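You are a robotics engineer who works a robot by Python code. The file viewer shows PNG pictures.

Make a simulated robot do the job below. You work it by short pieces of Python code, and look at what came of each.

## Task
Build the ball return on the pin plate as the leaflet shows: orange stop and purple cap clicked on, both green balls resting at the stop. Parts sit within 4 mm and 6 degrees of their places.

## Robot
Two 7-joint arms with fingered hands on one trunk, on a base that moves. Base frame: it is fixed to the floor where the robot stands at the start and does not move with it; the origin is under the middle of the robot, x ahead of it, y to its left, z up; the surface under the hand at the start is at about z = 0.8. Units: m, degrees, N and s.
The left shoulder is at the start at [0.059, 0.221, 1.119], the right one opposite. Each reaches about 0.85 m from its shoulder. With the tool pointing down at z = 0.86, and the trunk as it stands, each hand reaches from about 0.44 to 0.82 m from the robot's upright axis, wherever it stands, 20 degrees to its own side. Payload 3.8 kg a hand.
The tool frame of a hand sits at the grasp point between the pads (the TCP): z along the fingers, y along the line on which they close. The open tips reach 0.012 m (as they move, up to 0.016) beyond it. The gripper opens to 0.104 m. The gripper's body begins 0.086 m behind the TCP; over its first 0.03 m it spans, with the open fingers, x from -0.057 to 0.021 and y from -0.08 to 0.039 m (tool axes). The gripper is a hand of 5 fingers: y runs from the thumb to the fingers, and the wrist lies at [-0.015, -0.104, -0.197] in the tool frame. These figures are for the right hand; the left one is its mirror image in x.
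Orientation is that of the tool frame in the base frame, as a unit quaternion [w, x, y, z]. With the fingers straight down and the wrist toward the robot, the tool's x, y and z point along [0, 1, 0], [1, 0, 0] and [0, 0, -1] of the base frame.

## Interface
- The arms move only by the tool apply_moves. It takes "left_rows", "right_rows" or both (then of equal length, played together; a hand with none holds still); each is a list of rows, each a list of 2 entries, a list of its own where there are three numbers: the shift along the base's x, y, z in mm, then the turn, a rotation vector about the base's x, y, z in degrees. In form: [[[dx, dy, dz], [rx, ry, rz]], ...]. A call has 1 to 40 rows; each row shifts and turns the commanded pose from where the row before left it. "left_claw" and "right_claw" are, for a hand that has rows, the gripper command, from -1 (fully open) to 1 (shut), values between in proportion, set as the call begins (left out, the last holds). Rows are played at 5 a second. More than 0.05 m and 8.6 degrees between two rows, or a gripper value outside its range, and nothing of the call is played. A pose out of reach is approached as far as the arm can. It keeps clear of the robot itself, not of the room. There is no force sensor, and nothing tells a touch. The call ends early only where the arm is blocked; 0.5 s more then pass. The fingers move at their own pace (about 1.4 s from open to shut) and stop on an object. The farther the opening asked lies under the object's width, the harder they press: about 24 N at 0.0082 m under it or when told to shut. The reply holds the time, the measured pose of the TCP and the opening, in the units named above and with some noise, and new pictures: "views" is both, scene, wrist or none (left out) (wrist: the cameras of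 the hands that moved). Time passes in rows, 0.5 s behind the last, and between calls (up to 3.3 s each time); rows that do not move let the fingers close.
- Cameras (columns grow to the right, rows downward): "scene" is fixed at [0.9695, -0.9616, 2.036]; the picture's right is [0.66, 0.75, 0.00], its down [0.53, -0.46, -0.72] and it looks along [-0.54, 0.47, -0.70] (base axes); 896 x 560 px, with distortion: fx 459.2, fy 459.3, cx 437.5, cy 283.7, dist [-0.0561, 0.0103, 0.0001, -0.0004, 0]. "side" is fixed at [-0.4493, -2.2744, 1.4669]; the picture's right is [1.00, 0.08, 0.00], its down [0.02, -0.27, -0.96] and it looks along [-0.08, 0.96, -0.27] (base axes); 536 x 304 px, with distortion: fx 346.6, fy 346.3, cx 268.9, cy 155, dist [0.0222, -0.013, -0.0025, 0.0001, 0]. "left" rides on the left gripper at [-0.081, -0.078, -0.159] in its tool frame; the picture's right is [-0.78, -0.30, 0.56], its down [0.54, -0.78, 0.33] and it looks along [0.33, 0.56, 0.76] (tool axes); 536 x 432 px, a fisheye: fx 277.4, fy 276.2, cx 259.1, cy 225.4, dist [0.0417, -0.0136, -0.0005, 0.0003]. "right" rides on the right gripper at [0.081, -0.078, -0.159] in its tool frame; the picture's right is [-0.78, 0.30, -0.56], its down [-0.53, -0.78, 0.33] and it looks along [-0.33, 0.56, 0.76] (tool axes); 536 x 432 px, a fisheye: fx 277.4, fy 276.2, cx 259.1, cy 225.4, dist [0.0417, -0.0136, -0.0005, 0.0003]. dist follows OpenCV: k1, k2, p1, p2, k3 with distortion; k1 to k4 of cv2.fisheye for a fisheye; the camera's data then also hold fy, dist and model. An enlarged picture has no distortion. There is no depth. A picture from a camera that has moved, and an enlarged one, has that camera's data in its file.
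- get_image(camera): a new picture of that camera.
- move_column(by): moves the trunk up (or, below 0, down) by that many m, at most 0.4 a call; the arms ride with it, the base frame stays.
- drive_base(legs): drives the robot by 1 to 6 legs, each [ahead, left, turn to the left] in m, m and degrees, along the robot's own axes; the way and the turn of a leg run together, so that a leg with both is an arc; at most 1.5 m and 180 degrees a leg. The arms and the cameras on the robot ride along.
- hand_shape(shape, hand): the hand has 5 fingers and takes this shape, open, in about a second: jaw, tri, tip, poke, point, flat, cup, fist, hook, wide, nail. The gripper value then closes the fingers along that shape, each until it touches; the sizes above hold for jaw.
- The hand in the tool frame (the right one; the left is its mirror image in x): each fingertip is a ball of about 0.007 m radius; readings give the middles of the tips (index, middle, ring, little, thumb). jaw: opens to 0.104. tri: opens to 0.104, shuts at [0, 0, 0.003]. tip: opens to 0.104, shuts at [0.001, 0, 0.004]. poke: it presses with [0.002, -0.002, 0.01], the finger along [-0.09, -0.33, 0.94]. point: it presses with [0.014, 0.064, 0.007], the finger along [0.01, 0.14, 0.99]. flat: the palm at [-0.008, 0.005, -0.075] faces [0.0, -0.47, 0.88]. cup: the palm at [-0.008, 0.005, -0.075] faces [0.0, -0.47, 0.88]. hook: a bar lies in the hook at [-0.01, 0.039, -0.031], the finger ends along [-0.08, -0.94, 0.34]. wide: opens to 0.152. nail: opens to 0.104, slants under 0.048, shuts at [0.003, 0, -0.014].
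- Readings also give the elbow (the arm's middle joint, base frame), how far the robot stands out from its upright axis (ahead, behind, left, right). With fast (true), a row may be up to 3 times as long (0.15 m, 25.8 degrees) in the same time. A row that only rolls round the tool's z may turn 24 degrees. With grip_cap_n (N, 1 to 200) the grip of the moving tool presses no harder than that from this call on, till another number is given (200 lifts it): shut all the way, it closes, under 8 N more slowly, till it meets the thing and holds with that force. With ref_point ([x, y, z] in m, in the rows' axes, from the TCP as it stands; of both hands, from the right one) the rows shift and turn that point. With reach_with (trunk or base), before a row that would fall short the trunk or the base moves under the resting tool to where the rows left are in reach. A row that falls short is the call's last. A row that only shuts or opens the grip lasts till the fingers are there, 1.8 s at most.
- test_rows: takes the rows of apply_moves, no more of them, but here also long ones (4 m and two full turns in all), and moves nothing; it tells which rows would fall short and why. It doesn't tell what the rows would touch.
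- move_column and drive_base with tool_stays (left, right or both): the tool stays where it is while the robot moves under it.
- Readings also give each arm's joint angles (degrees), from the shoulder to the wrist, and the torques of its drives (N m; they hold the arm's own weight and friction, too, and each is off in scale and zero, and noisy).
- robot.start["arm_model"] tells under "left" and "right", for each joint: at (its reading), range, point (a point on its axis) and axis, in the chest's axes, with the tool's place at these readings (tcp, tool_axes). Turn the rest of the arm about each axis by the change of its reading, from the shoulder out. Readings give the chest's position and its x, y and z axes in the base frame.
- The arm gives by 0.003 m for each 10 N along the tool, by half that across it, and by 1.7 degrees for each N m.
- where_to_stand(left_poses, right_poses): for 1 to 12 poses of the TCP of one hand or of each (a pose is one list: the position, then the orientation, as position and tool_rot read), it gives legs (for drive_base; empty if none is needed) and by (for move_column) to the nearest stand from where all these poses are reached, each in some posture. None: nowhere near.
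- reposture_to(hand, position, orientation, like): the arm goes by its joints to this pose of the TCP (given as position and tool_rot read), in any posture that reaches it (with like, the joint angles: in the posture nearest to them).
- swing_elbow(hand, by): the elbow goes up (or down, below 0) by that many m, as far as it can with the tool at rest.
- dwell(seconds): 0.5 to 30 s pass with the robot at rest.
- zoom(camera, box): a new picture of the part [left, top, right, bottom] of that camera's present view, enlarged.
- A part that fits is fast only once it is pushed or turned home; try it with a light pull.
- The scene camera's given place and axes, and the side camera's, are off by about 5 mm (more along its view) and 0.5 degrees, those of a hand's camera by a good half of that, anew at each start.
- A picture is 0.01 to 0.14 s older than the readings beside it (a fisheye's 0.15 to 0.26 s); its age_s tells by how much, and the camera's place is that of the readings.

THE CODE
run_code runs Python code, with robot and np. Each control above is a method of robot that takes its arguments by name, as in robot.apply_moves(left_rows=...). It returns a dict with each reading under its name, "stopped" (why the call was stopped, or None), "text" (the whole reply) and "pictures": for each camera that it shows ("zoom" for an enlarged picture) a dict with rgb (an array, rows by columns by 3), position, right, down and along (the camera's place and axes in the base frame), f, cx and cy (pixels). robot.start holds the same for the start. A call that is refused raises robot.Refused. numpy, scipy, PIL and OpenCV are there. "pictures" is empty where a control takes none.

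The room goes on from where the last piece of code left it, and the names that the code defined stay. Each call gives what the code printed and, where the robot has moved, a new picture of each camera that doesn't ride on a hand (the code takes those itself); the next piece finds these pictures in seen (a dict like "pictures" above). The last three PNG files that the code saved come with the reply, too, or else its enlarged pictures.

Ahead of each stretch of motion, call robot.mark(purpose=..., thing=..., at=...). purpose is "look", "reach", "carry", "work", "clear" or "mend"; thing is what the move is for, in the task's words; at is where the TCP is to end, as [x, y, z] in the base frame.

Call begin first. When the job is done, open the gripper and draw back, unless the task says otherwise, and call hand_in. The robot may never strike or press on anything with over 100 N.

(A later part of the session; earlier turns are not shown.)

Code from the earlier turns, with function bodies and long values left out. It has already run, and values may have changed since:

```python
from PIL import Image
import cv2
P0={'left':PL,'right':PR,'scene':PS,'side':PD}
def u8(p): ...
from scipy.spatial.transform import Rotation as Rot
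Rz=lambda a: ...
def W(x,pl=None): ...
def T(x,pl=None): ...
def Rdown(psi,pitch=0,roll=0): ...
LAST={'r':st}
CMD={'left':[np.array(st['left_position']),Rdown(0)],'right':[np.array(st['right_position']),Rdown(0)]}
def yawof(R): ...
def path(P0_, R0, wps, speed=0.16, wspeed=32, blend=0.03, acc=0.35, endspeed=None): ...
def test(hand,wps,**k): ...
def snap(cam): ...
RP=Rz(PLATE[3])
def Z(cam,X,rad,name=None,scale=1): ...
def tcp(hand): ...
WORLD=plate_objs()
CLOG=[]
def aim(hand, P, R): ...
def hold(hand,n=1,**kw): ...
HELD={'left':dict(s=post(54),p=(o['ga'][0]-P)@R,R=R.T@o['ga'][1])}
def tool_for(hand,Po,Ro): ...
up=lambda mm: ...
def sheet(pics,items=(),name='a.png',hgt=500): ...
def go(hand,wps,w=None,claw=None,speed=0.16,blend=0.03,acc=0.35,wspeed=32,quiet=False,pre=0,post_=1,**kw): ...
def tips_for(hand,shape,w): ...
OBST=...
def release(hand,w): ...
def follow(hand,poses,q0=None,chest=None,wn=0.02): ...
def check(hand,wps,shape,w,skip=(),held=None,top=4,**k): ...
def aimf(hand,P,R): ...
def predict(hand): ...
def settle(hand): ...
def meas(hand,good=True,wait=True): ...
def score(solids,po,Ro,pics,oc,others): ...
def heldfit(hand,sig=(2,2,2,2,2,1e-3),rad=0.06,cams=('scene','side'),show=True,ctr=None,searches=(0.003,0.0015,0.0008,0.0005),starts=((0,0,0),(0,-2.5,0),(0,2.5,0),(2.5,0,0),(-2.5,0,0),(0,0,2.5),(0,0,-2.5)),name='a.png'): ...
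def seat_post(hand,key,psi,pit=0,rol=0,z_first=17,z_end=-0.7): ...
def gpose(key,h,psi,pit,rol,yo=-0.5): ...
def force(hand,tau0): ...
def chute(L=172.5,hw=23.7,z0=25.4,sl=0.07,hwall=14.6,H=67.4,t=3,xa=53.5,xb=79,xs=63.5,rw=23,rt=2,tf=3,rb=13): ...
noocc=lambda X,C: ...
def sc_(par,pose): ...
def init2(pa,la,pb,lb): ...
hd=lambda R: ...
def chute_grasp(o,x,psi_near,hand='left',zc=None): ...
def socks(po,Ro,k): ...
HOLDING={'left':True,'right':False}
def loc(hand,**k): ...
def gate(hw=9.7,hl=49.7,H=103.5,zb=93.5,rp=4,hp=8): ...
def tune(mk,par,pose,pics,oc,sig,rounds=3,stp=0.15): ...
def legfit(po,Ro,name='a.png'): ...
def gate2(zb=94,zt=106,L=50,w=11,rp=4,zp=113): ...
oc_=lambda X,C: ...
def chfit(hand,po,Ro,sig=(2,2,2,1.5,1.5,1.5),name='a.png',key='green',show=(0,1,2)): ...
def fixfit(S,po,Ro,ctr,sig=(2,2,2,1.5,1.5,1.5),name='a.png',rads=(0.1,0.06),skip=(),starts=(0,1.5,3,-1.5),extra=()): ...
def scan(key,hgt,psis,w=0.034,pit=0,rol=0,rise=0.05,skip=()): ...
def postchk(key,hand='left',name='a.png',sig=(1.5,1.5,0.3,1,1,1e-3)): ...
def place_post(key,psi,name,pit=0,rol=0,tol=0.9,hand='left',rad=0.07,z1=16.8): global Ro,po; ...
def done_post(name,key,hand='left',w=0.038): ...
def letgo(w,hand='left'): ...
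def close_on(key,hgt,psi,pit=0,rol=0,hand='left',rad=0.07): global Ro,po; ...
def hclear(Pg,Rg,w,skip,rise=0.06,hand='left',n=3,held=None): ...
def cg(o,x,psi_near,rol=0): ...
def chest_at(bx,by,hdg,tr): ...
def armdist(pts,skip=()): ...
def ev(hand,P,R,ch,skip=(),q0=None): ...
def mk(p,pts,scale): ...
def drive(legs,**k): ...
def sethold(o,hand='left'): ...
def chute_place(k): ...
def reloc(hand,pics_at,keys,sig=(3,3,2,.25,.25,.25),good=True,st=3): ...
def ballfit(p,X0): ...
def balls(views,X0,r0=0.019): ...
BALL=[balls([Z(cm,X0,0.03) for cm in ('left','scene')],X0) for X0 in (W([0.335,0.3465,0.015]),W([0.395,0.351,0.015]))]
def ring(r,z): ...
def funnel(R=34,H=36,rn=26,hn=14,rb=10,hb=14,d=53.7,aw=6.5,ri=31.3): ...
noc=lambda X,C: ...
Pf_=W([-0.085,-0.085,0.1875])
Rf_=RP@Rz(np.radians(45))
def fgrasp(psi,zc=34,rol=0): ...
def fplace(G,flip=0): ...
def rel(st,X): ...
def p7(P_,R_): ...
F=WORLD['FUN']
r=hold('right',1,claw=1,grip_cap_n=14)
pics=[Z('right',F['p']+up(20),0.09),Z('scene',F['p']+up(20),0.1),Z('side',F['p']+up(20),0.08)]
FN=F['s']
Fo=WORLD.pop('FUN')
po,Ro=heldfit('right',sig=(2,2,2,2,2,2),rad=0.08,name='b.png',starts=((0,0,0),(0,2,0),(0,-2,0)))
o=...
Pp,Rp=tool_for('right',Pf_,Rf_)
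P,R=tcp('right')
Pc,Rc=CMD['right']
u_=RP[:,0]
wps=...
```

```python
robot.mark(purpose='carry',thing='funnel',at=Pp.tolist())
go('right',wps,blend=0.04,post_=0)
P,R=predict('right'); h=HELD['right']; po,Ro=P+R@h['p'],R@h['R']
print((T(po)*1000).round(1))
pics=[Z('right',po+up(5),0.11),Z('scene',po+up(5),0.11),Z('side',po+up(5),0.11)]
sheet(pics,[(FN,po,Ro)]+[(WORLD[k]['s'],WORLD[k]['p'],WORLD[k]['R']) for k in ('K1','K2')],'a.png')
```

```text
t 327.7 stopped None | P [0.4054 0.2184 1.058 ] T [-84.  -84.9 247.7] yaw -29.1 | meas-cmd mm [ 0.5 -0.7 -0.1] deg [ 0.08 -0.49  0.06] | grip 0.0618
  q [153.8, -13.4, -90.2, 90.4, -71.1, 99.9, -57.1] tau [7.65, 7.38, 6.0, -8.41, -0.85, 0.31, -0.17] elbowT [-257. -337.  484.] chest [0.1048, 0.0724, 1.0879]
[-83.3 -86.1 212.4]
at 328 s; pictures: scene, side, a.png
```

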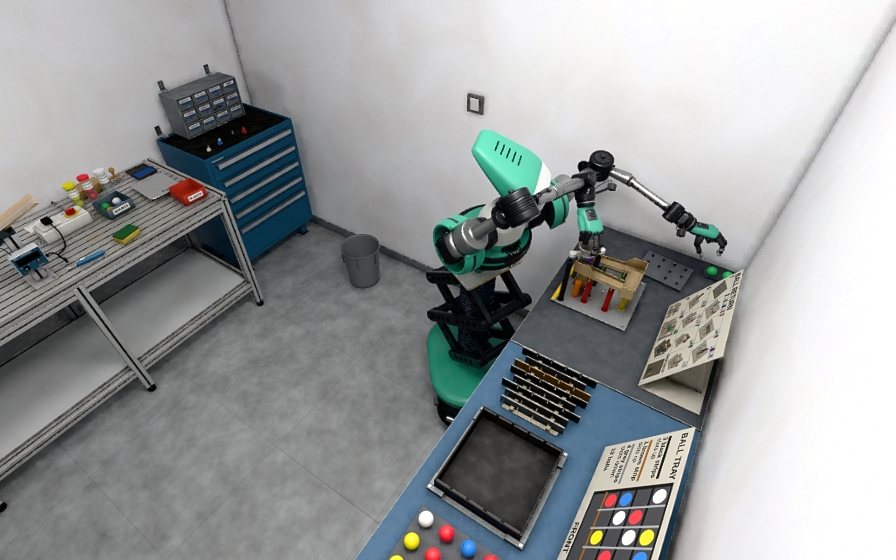

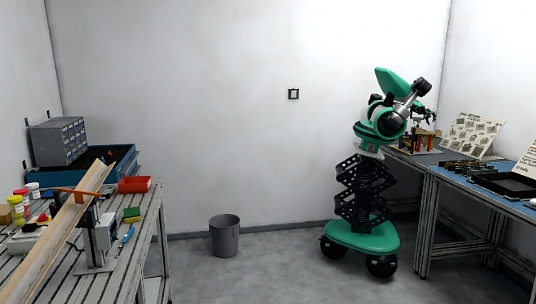

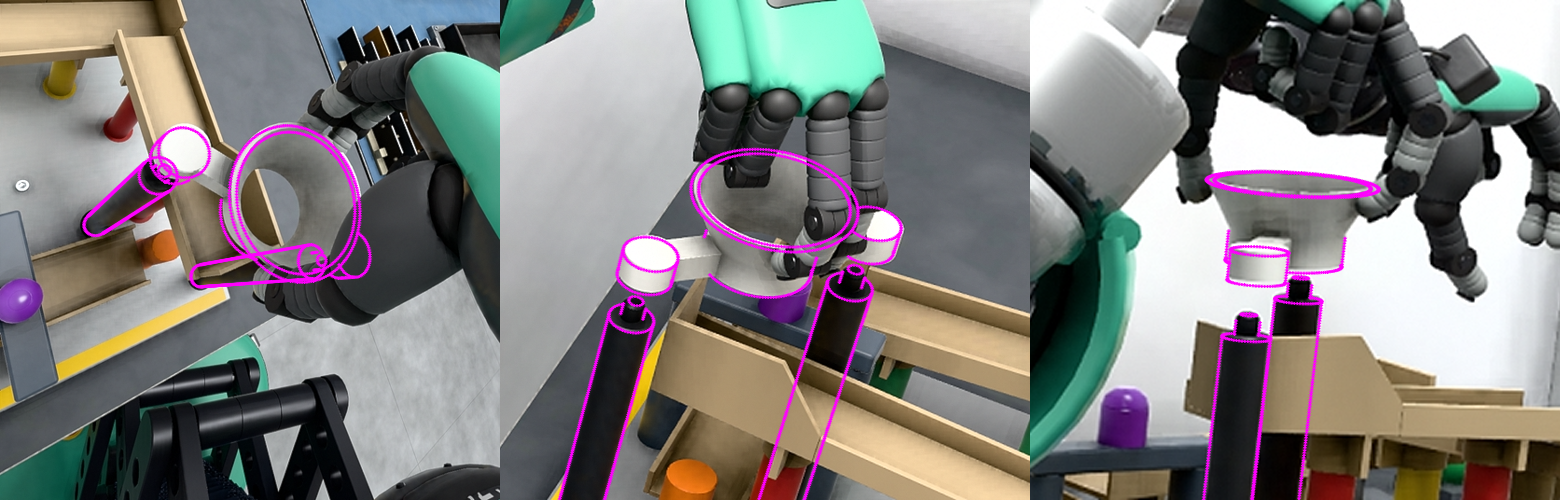

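```python
print(LAST['r']['right_fingertips'])
o=fixfit(FN,po,Ro,po+up(10),rads=(0.08,0.07),starts=(0,1.5,-1.5,3))
def fsocks(po,Ro):
    out=[]
    for k,sg in (('K1',1),('K2',-1)):
        c=po+Ro@[sg*0.05374,0,0]; pk=WORLD[k]['p']+WORLD[k]['R']@[0,0,0.1867]
        out.append(((c-pk)@RP*1000).round(2))
    print('sockets - post tops',out,'rot',np.degrees(Rot.from_matrix(Ro@Rf_.T).as_rotvec()@RP).round(2))
fsocks(*o)
oK={}
for k in ['K1','K2']:
    o_=WORLD[k]
    oK[k]=fixfit(o_['s'],o_['p'],o_['R'],o_['p']+up(130),sig=(.3,.3,.3,.7,.7,1e-3),skip=(k,),rads=(0.11,0.11),starts=(0,),name='b.png' if k=='K1' else 'c.png')
    print(k,'  top',(T(oK[k][0]+oK[k][1]@[0,0,0.19])*1000).round(2))
```

```text
[[0.0083, 0.0374, 0.0038], [-0.0085, 0.0365, 0.0039], [-0.0249, -0.005, -0.0649], [-0.0367, -0.0069, -0.0704], [-0.0002, -0.041, 0.0022]]
0 [-82.35 -85.97 213.19] 392/610
1.5 [-82.34 -85.99 213.2 ] 391/610
-1.5 [-82.35 -85.93 213.17] 391/610
3 [-82.35 -86.   213.22] 390/608
c T [-82.34 -85.97 213.19] d [0.01 0.   0.01] [ 0.02 -0.02 -0.03] sd [0.08 0.13 0.08] [0.09 0.13 0.11] {'scene0': '218/235', 'side1': '138/353'}
sockets - post tops [array([ 3.2 , -1.51, 25.83]), array([ 1.51, -0.62, 26.79])] rot [-0.76 -0.2  -0.81]
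0 [-47.16 -46.88   0.25] 125/337
c T [-47.18 -46.82   0.21] d [-0.04  0.06 -0.04] [-0.01  0.01 -0.  ] sd [0.17 0.27 0.19] [0.12 0.07 0.  ] {'scene0': '75/156', 'side1': '40/141'}
K1   top [-46.86 -45.56 190.21]
0 [-122.84 -122.87    0.01] 321/659
c T [-122.81 -122.83   -0.04] d [ 0.02  0.04 -0.05] [-0.02  0.   -0.  ] sd [0.09 0.15 0.16] [0.08 0.05 0.  ] {'scene0': '144/330', 'side1': '131/287'}
K2   top [-122.58 -122.19  189.96]
at 328 s; pictures: a.png, b.png, c.png
```

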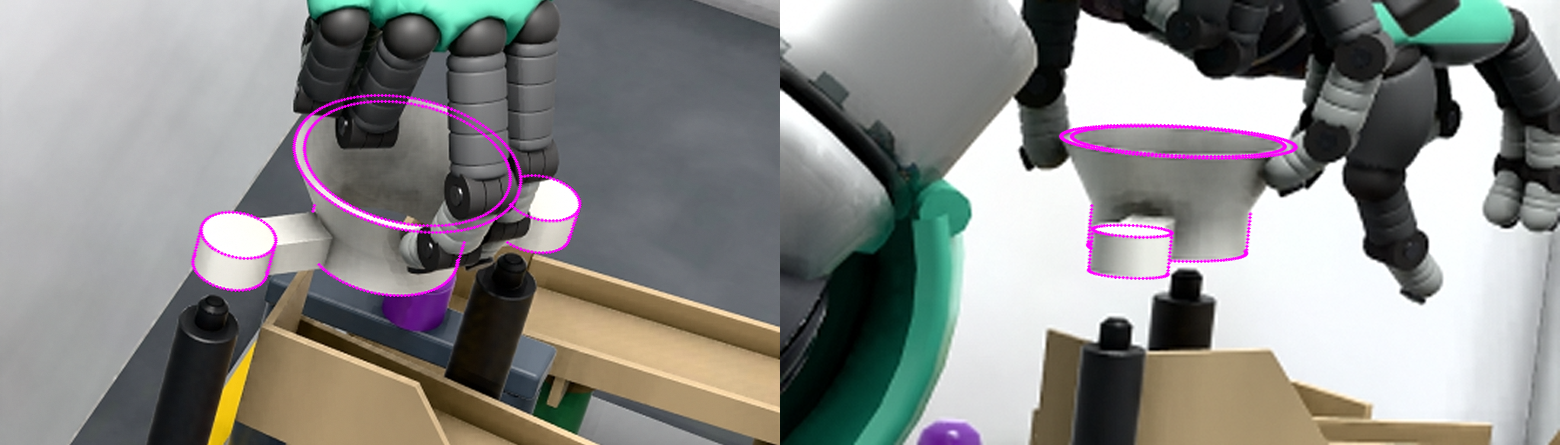

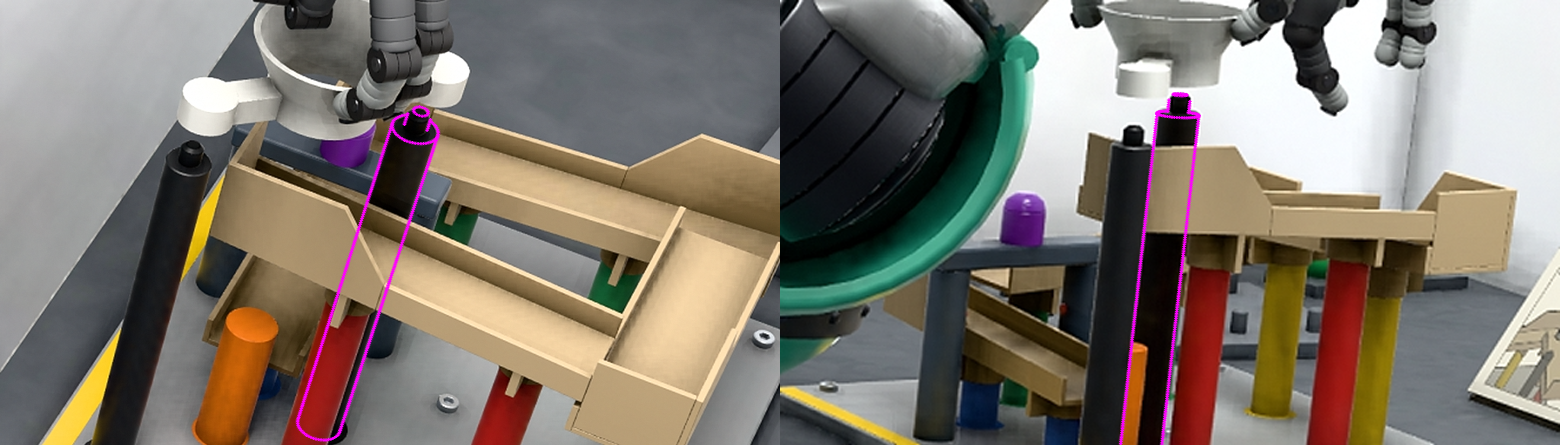

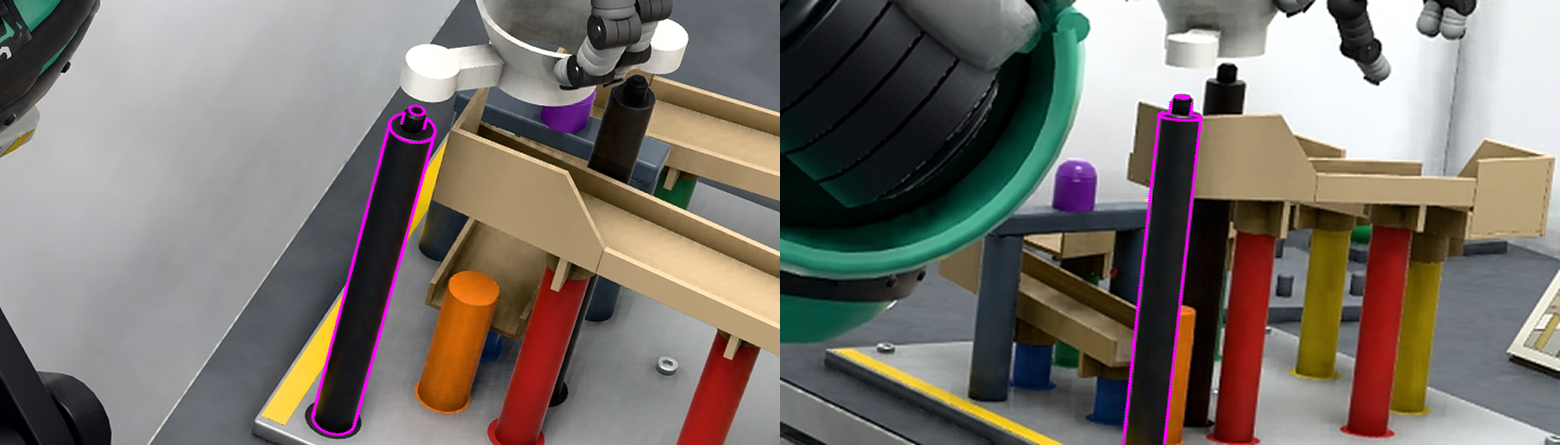

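```python
for k in oK: WORLD[k]['p'],WORLD[k]['R']=oK[k]
Pf_=W([-0.0848,-0.0842,0.187]); Rf_=RP@Rz(np.radians(45.2))
def rigid(hand,o,Pt,Rt):
    # commanded pose that moves the held part from its measured pose o to Pt,Rt
    Pc,Rc=CMD[hand]; dR=Rt@o[1].T
    return Pt+dR@(Pc-o[0]),dR@Rc
wp=rigid('right',o,Pf_+up(13),Rf_)
if test('right',[wp],speed=0.04,blend=0.002):
    go('right',[wp],speed=0.04,blend=0.002,acc=0.2,post_=0)
    o=fixfit(FN,Pf_+up(13),Rf_,Pf_+up(23),rads=(0.08,0.07),starts=(0,1.5,-1.5))
    fsocks(*o); print(LAST['r']['right_fingertips'])
```

```text
3 rows: every row is in reach
t 328.7 stopped None | P [0.4035 0.2189 1.0428] T [-85.7 -83.9 232.5] yaw -27.9 | meas-cmd mm [ 1.2 -0.8 -2.1] deg [-0.18 -0.24  0.22] | grip 0.0618
  q [152.7, -13.2, -90.6, 92.5, -71.7, 98.2, -56.1] tau [7.95, 7.42, 6.59, -6.84, -0.83, 0.28, -0.17] elbowT [-251. -341.  479.] chest [0.1046, 0.0725, 1.0879]
0 [-84.76 -83.72 199.83] 415/683
1.5 [-84.75 -83.76 199.87] 416/683
-1.5 [-84.76 -83.66 199.79] 412/683
c T [-84.76 -83.67 199.8 ] d [-0.03  0.08 -0.06] [ 0.02 -0.03 -0.03] sd [0.08 0.13 0.08] [0.09 0.13 0.11] {'scene0': '253/276', 'side1': '138/381'}
sockets - post tops [array([ 0.19, -0.17, 12.64]), array([-0.26,  0.62, 13.4 ])] rot [-0.16  0.22 -0.33]
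[[0.0083, 0.0374, 0.0038], [-0.0085, 0.0365, 0.0039], [-0.0249, -0.005, -0.0649], [-0.0367, -0.0069, -0.0704], [-0.0002, -0.041, 0.0022]]
at 329 s; pictures: scene, side, a.png
```

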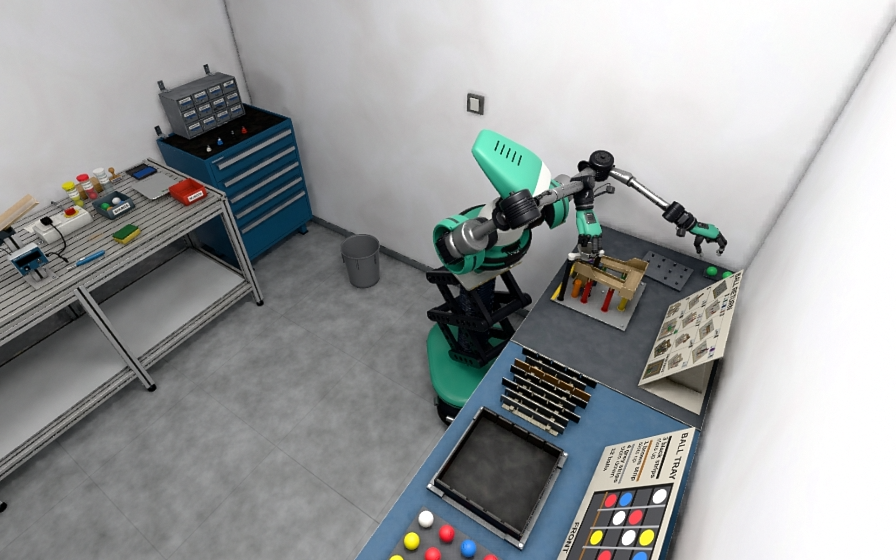

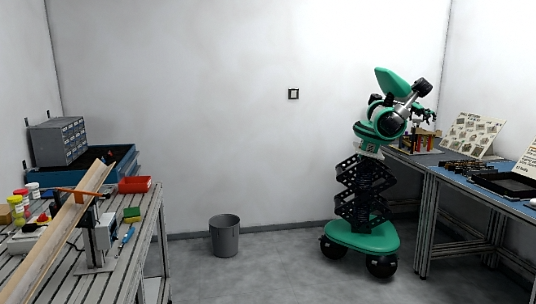

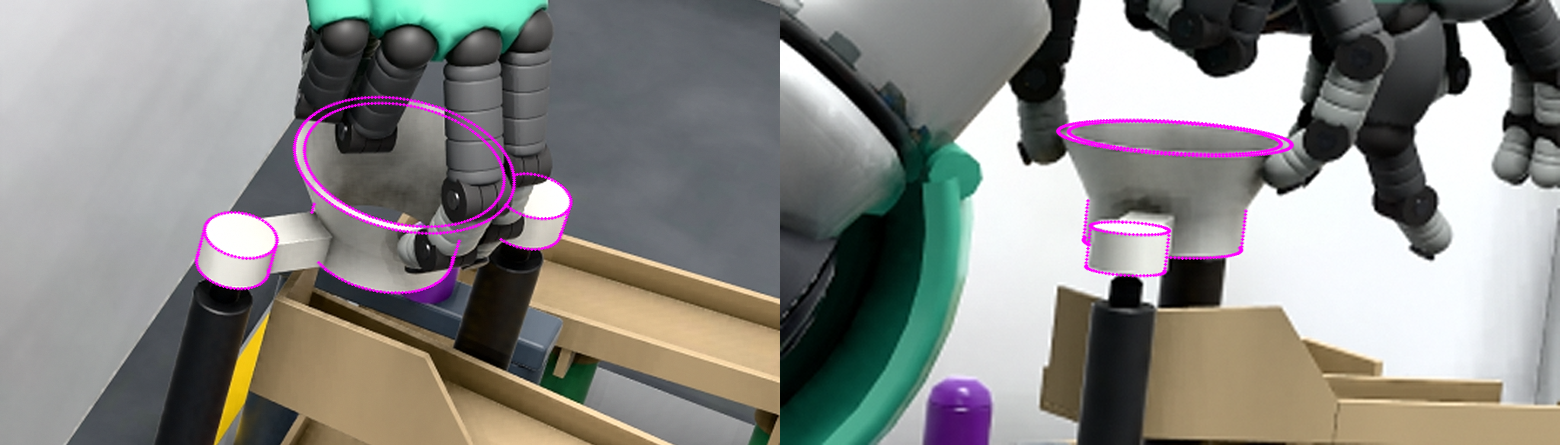

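```python
tau0=np.array(LAST['r']['right_joint torques'])
Pc,Rc=CMD['right']
go('right',[(Pc+up(-14)+RP@np.array([0,-0.0002,0]),Rc)],speed=0.025,blend=0.002,acc=0.2,post_=0)
print('force',force('right',tau0).round(1))
o=fixfit(FN,Pf_,Rf_,Pf_+up(10),rads=(0.08,0.07),starts=(0,1.5,-1.5,4,8))
fsocks(*o); print(LAST['r']['right_fingertips'])
```

```text
t 329.7 stopped None | P [0.402  0.2174 1.032 ] T [-87.6 -85.  221.7] yaw -28.0 | meas-cmd mm [-0.3 -2.1  1.1] deg [-0.12 -0.34  0.12] | grip 0.0616
  q [151.9, -13.4, -91.5, 93.8, -72.3, 97.0, -54.8] tau [7.36, 5.51, 4.98, -6.22, -0.45, 0.06, -0.07] elbowT [-247. -338.  477.] chest [0.1043, 0.0722, 1.088]
force [-1.5 -0.6  5.5]
0 [-84.95 -85.19 188.32] 499/833
1.5 [-84.94 -85.2  188.33] 500/833
-1.5 [-84.94 -85.17 188.31] 500/833
4 [-84.95 -85.22 188.35] 499/833
8 [-84.07 -90.28 192.41] 314/830
c T [-84.93 -85.19 188.33] d [ 0.01 -0.02  0.02] [ 0.02 -0.01 -0.02] sd [0.07 0.11 0.07] [0.08 0.11 0.1 ] {'scene0': '292/341', 'side1': '181/420'}
sockets - post tops [array([-0.24, -1.44,  1.58]), array([-0.17, -1.16,  1.51])] rot [ 0.15 -0.09  0.06]
[[0.0083, 0.0374, 0.0038], [-0.0089, 0.0362, 0.0029], [-0.0249, -0.005, -0.0649], [-0.0367, -0.0069, -0.0704], [-0.0009, -0.0392, 0.003]]
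at 330 s; pictures: scene, side, a.png
```

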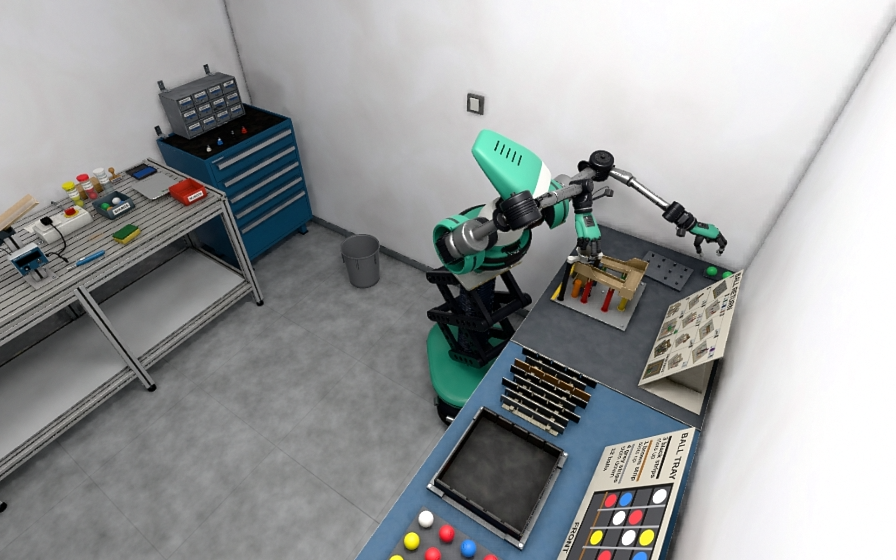

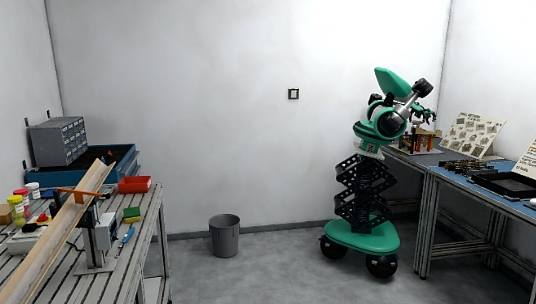

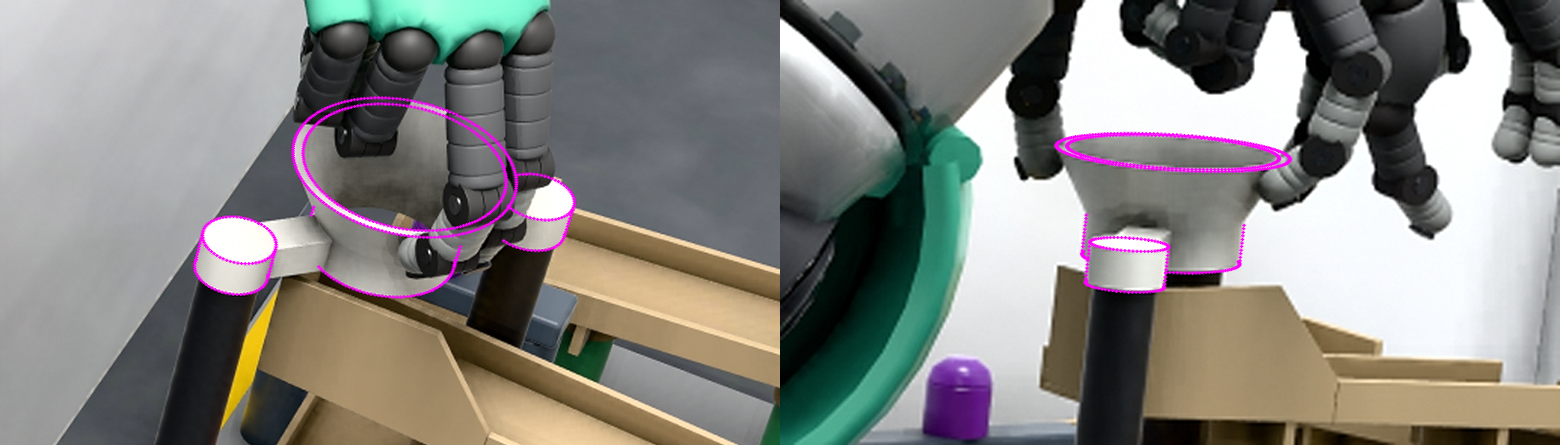

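```python
WORLD['FUN']=dict(Fo,p=o[0],R=o[1])
letgo(0.092,'right')
print(LAST['r']['right_grip_width'],LAST['r']['right_fingertips'])
Pc,Rc=CMD['right']
wps=[(Pc+up(38),Rc),(W([-0.02,-0.2,0.275]),Rdown(-15)),(W([0.0,-0.32,0.23]),Rdown(-10))]
ok=check('right',wps,'tri',0.092,blend=0.025,top=5)
pics=[Z('right',o[0]+up(15),0.11),Z('scene',o[0]+up(15),0.09),Z('side',o[0]+up(15),0.09)]
sheet(pics,[(FN,*o)],'a.png')
```

```text
0.0923 [[0.0086, 0.0529, 0.0037], [-0.0084, 0.0526, 0.0044], [-0.0249, -0.007, -0.0556], [-0.0356, -0.008, -0.0621], [0.0004, -0.0552, 0.003]]
clear: hand-FUN 7.6 @0.03 [-9, 53, 4]; hand-CR 28.2 @0.00 [-9, 53, 4]; hand-K2 53.1 @0.00 [-46, 16, -38]; hand-K1 57.5 @0.00 [9, 53, 3]; hand-R2 88.1 @0.00 [9, 53, 3]
arm: [(152, 'FUN'), (182, 'CR'), (190, 'K2')] end q [137.  31. -96. 113. -96.  87. -94.] elbowT [-287. -561.  415.] max err 0.0000 min margin 9
12 rows: every row is in reach
at 331 s; pictures: scene, side, a.png
```

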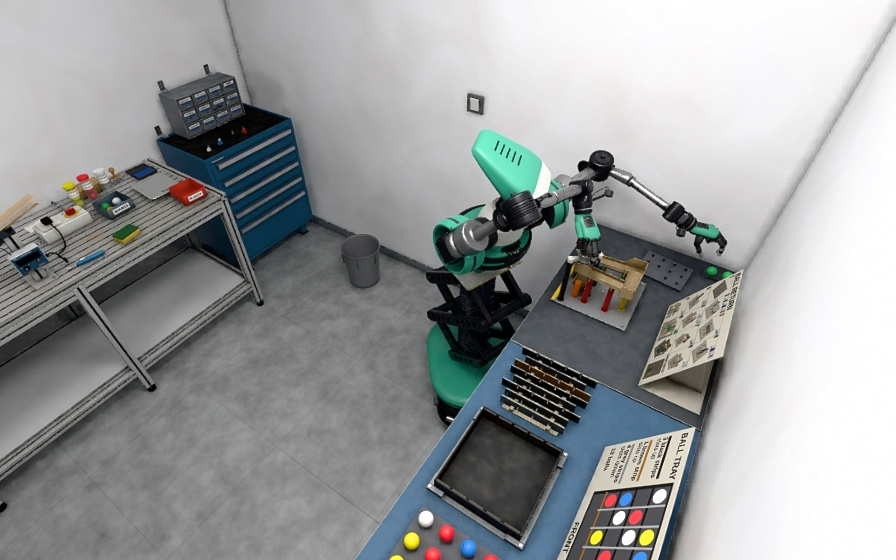

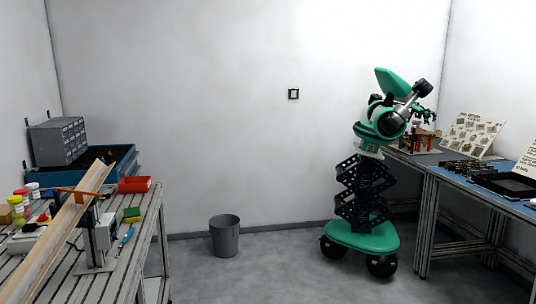

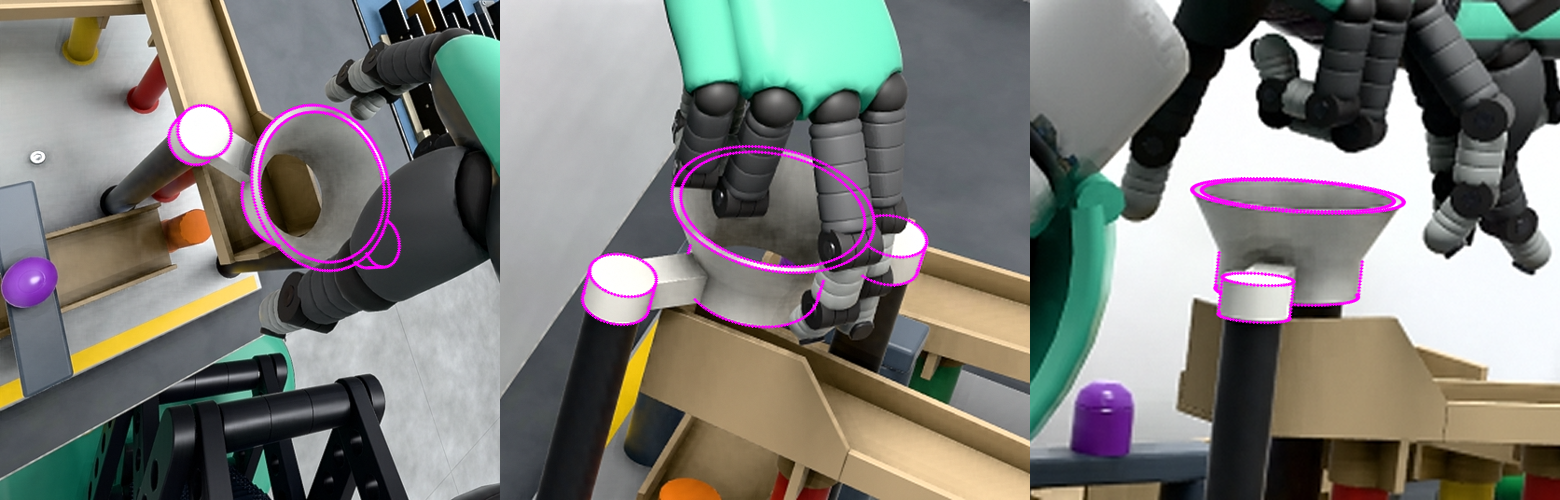

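```python
print({k:((T(v['p'])*1000).round(),[(s.V.min(0)*1000).round().tolist()+(s.V.max(0)*1000).round().tolist() for s in v['s']]) for k,v in OBST.items()})
def blocked(hand,wps,tg):
    poses=[tuple(CMD[hand])]+path(*CMD[hand],wps,blend=0.025); q,err,marg,pts=follow(hand,poses)[-1]
    S=[]
    for a,b,r_ in [(pts[1],pts[3],0.06),(pts[3],pts[3],0.085),(pts[3],pts[5],0.045),(pts[5],wps[-1][0],0.06)]:
        S+=[np.r_[a+(b-a)*t,r_] for t in np.linspace(0,1,8)]
    S=np.array(S); out=[]
    for cam in ('scene','side'):
        C_=P0[cam]['position']
        for X in tg:
            d=(C_-X)/np.linalg.norm(C_-X); out.append(round(float((np.linalg.norm(np.cross(S[:,:3]-X,d),axis=1)-S[:,3]).min()*1000)))
    return out,q.round(),round(err,4),(T(pts[3])*1000).round()
tg=[W([-0.085,-0.085,0.22]),W([-0.085,-0.03,0.05]),W([0.085,-0.085,0.12])]
for X,psi in [([0.0,-0.32,0.23],-10),([0.05,-0.40,0.15],-10),([0.0,-0.42,0.15],-15),([-0.05,-0.42,0.15],-20),([0.08,-0.33,0.12],0),([0.1,-0.33,0.2],0),([-0.05,-0.36,0.1],-20)]:
    print(X,blocked('right',[(Pc+up(38),Rc),(W([-0.03,-0.2,0.275]),Rdown(-20)),(W(X),Rdown(psi))],tg))
```

```text
{'wall': (array([0., 0., 0.]), [[-1500.0, 445.0, -800.0, 900.0, 600.0, 1200.0]]), 'table': (array([0., 0., 0.]), [[-193.0, -1500.0, -60.0, 520.0, 431.0, -10.0]]), 'plate': (array([0., 0., 0.]), [[-140.0, -145.0, -10.0, 140.0, 145.0, 0.0]]), 'rack': (array([106., 328.,   0.]), [[-25.0, -130.0, -10.0, 163.0, 28.0, 0.0]]), 'leaflet': (array([233.,  73., -10.]), [[0.0, -430.0, 0.0, 160.0, 10.0, 275.0]]), 'rpin_a': (array([197., 316.,   0.]), [[-5.0, -5.0, 0.0, 5.0, 5.0, 14.0]]), 'rpin_b': (array([243., 311.,   0.]), [[-5.0, -5.0, 0.0, 5.0, 5.0, 14.0]]), 'rpin_c': (array([106., 328.,   0.]), [[-5.0, -5.0, 0.0, 5.0, 5.0, 14.0]]), 'rpin_d': (array([151., 321.,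   0.]), [[-5.0, -5.0, 0.0, 5.0, 5.0, 14.0]])}
[0.0, -0.32, 0.23] ([-33, -49, 58, -7, 92, 36], array([137.,  31., -96., 113., -96.,  87., -93.]), np.float64(0.0), array([-287., -560.,  415.]))
[0.05, -0.4, 0.15] ([15, -35, 75, -42, 74, 28], array([ 125.,   38., -102.,  109., -109.,   77., -101.]), np.float64(0.0), array([-290., -595.,  359.]))
[0.0, -0.42, 0.15] ([40, 6, 121, -45, 72, 19], array([ 128.,   46., -102.,  120., -109.,   82.,  -95.]), np.float64(0.0), array([-326., -617.,  357.]))
[-0.05, -0.42, 0.15] ([67, 43, 161, -40, 72, 6], array([ 131.,   51., -103.,  130., -108.,   87.,  -87.]), np.float64(0.0), array([-351., -627.,  361.]))
[0.08, -0.33, 0.12] ([11, -45, 42, -37, 74, 34], array([ 122.,   27., -103.,  103., -110.,   71., -104.]), np.float64(0.0), array([-246., -558.,  352.]))
[0.1, -0.33, 0.2] ([-22, 2, -8, -23, 83, 63], array([ 127.,   24.,  -98.,   93., -101.,   75., -113.]), np.float64(0.0), array([-245., -542.,  380.]))
[-0.05, -0.36, 0.1] ([60, 33, 158, -36, 77, -46], array([ 129.,   38., -108.,  130., -111.,   86.,  -72.]), np.float64(0.0), array([-297., -595.,  370.]))
at 331 s; pictures: none, as the robot has not moved
```

```python
wps=[(Pc+up(38),Rc),(W([-0.05,-0.2,0.27]),Rdown(-24)),(W([-0.04,-0.40,0.17]),Rdown(-20))]
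if check('right',wps,'tri',0.092,blend=0.025,top=5):
    robot.mark(purpose='clear',thing='funnel',at=wps[-1][0].tolist())
    go('right',wps,blend=0.025,speed=0.2,post_=0)
    F=WORLD['FUN']
    o=fixfit(FN,F['p'],F['R'],F['p']+up(10),rads=(0.08,0.07),starts=(0,1.5,-1.5),skip=('FUN',)); fsocks(*o); F['p'],F['R']=o
    pics=[Z('scene',W([0,0,0.08]),0.22),Z('side',W([0,0,0.1]),0.2)]
    sheet(pics,[],'b.png',hgt=700)
```

```text
clear: hand-FUN 7.6 @0.02 [-9, 53, 4]; hand-CR 28.2 @0.00 [-9, 53, 4]; hand-K2 53.1 @0.00 [-46, 16, -38]; hand-K1 57.5 @0.00 [9, 53, 3]; hand-R2 88.1 @0.00 [9, 53, 3]
arm: [(152, 'FUN'), (182, 'CR'), (190, 'K2')] end q [ 134.   46. -102.  126. -104.   88.  -86.] elbowT [-335. -613.  379.] max err 0.0000 min margin 9
15 rows: every row is in reach
t 334.4 stopped None | P [ 0.5287 -0.0759  0.9778] T [ -42.3 -401.3  167.5] yaw -20.0 | meas-cmd mm [-1.9 -1.8 -2.5] deg [ 0.17 -0.44 -0.04] | grip 0.0923
  q [143.0, 44.4, -111.5, 127.0, -100.4, 82.0, -84.2] tau [11.91, -2.07, 8.44, -4.75, -0.94, 0.14, -0.08] elbowT [-346. -603.  406.] chest [0.1047, 0.0722, 1.0876]
0 [-84.55 -85.11 188.33] 355/777
1.5 [-84.54 -85.13 188.34] 354/777
-1.5 [-84.56 -85.1  188.32] 355/777
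c T [-84.55 -85.11 188.33] d [ 0.01 -0.01  0.01] [ 0.   -0.   -0.01] sd [0.09 0.12 0.1 ] [0.11 0.12 0.13] {'scene0': '217/252', 'side1': '141/254'}
sockets - post tops [array([ 0.31, -1.52,  1.6 ]), array([ 0.05, -0.92,  1.5 ])] rot [ 0.15 -0.11 -0.19]
at 334 s; pictures: scene, side, a.png, b.png
```

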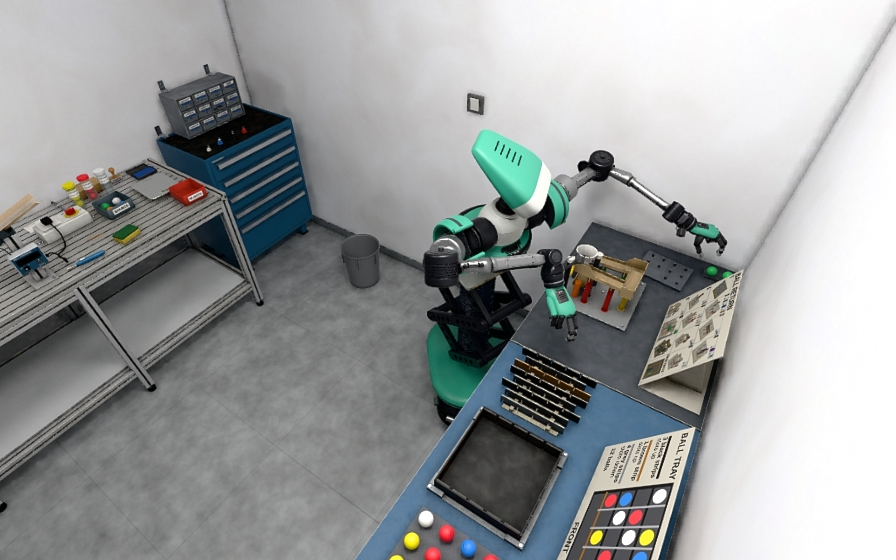

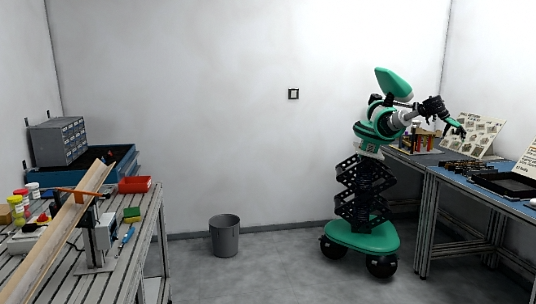

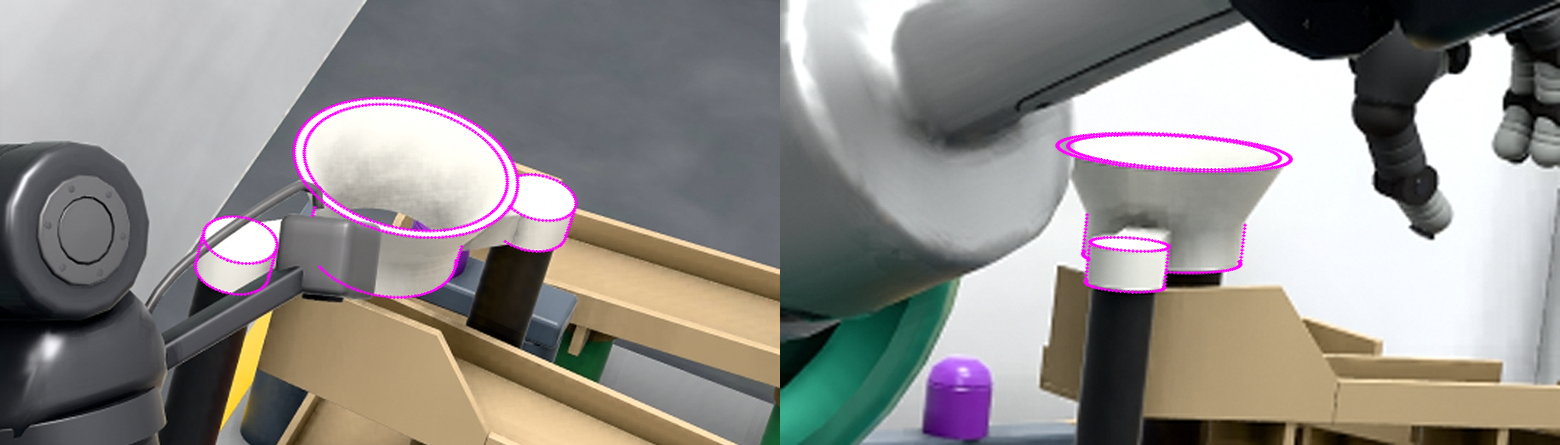

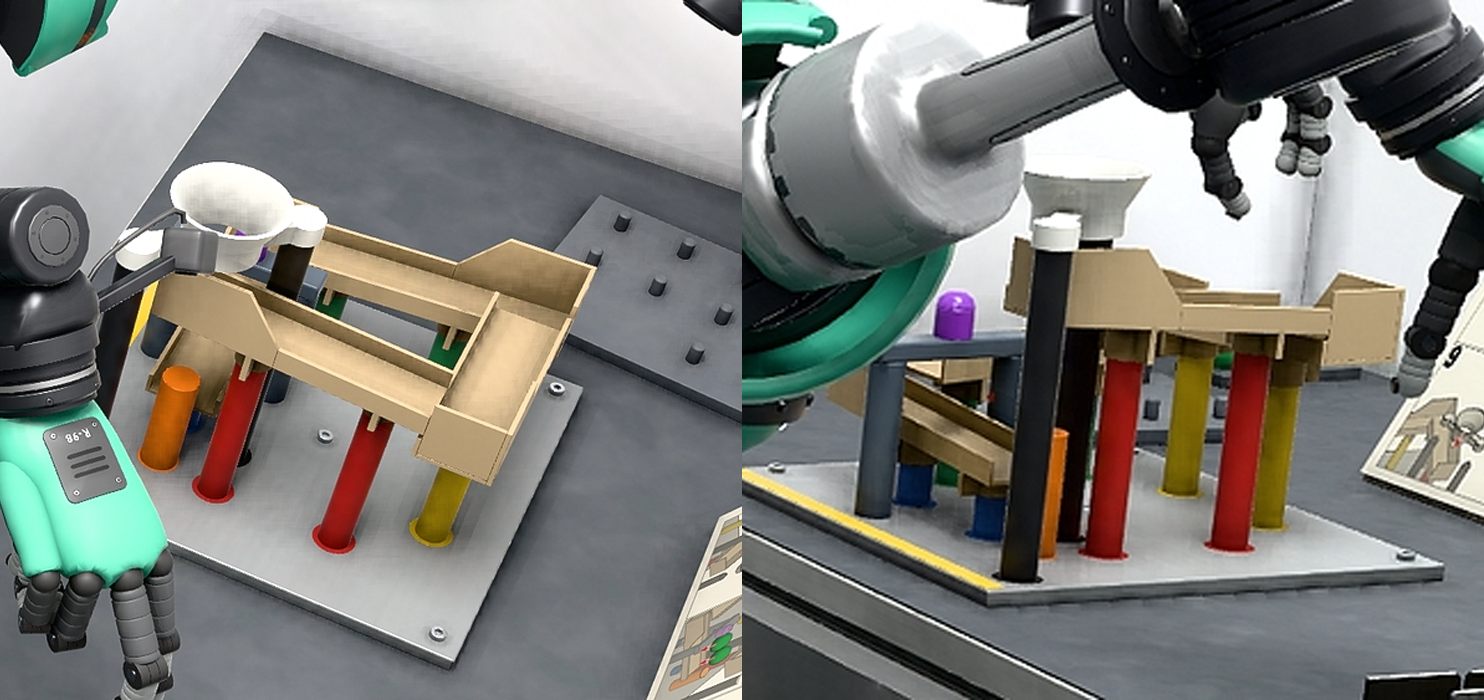

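```python
snap('left')
r=LAST['r']; print({k:v for k,v in r.items() if 'left' in k})
print('cmd',CMD['left'][0], (np.array(r['left_position'])-CMD['left'][0])*1000)
im=u8(P0['left']); Image.fromarray(cv2.resize(im,None,fx=2,fy=2,interpolation=cv2.INTER_CUBIC)).save('a.png')
mid=(BALL[0]+BALL[1])/2
pics=[Z('left',mid,0.09),Z('scene',mid,0.09),Z('side',mid,0.09)]
sheet(pics,[],'b.png')
```

```text
{'left_position': [0.6737, 0.6642, 0.9514], 'left_tool_rot': [0.11, 0.49, 0.844, 0.189], 'left_grip_width': 0.0412, 'left_shape': 'tri', 'left_fingertips': [[-0.0082, 0.0271, 0.005], [0.0097, 0.0277, 0.0032], [0.0249, -0.0072, -0.0554], [0.0375, -0.0083, -0.0622], [0.0005, -0.0278, 0.0028]], 'left_joint angles': [39.9, 104.2, -36.8, 96.2, 46.2, -35.1, 66.5], 'left_joint torques': [7.44, 12.0, 8.66, -1.15, -0.56, 0.39, -0.02], 'left_elbow': [0.1853, 0.5785, 1.1328], 'trunk travel left (down, up)': [-0.163, 0.293]}
cmd [0.6716 0.668  0.9503] [ 2.0883 -3.8152  1.1389]
at 334 s; pictures: a.png, b.png
```

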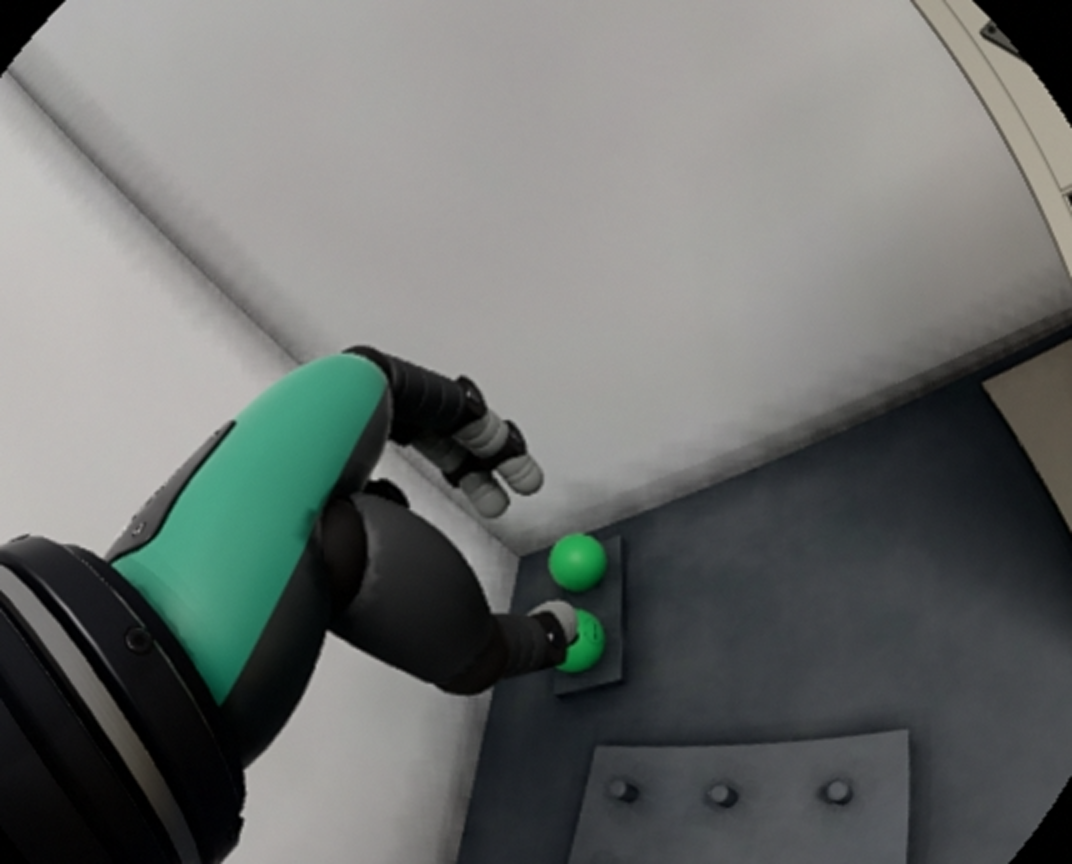

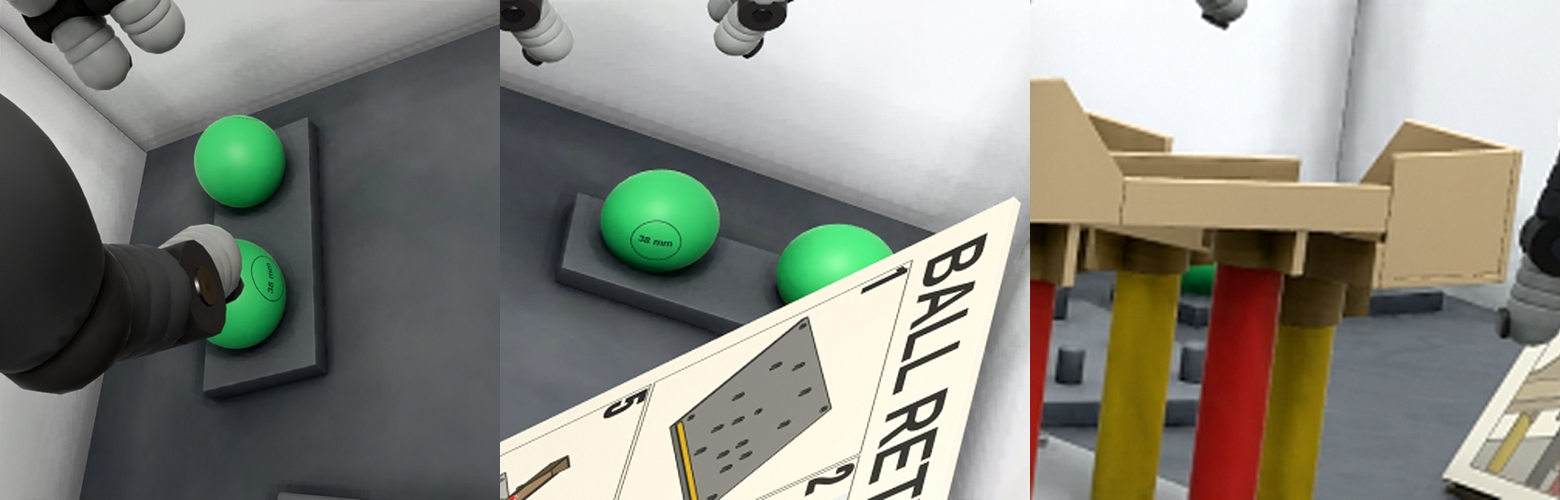

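```python
def ray(p,uv):
    d=np.array([(uv[0]-p['cx'])/p['f'],(uv[1]-p['cy'])/p['f'],1.])@np.array([p['right'],p['down'],p['along']]); return p['position'],d/np.linalg.norm(d)
def onz(p,uv,z):
    C_,d=ray(p,uv); return C_+d*((z-C_[2])/d[2])
pl=pics[0]; H_,W_=pl['rgb'].shape[:2]; sc=H_/500; print(pl['rgb'].shape)
for uv in [(146,152),(500,33),(83,500)]:
    print(uv,(T(onz(pl,np.array(uv)*sc,W([0,0,-0.010])[2]))*1000).round(1))
for i in (0,1):
    pL=Z('left',BALL[i],0.035); pS=Z('scene',BALL[i],0.04)
    print(i); a=balls([pL],BALL[i]); b=balls([pS],BALL[i]); c=balls([pL,pS],BALL[i])
print([ (c[0],(T(c[1])*1000).round(1),((c[1]-c[5])*1000).round(1)) for c in CLOG[-8:]])
```

```text
(536, 536, 3)
(146, 152) [443.7 433.3 -10. ]
(500, 33) [439.2 245.6 -10. ]
(83, 500) [279.8 430.3 -10. ]
0
ball T [338.  350.6  11.5] inl [np.float64(0.62)]
ball T [336.3 358.    6. ] inl [np.float64(1.0)]
ball T [336.6 349.1  13.5] inl [np.float64(0.62), np.float64(0.21)]
1
ball T [397.  353.1  12.6] inl [np.float64(0.87)]
ball T [398.1 374.3  -2.5] inl [np.float64(0.62)]
ball T [395.7 352.   13.8] inl [np.float64(0.82), np.float64(0.29)]
[('left', array([-122.1, -126. ,  175.8]), array([ 3.7, -2.2, -0.3])), ('left', array([183.9, 211.4, 177. ]), array([1.1, 0.1, 0.4])), ('left', array([185.9, 211.9, 177.5]), array([1.8, 0.2, 0.1])), ('left', array([-30.8, -33.4, 199.2]), array([ 3. , -1.7,  1.8])), ('left', array([-45.9, -47.7, 195.1]), array([ 1.9, -2.5,  1. ])), ('left', array([-46.6, -48.3, 177. ]), array([ 3.9, -2.6, -0.2])), ('right', array([  13.3, -283.5,  313.5]), array([ 3.9, -1.5,  0.5])), ('right', array([ 168.8, -285.2,   40.2]), array([-0.9, -1.5,  2.5]))]
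at 334 s; pictures: 1734_zoom.png, 1735_zoom.png, 1736_zoom.png
```

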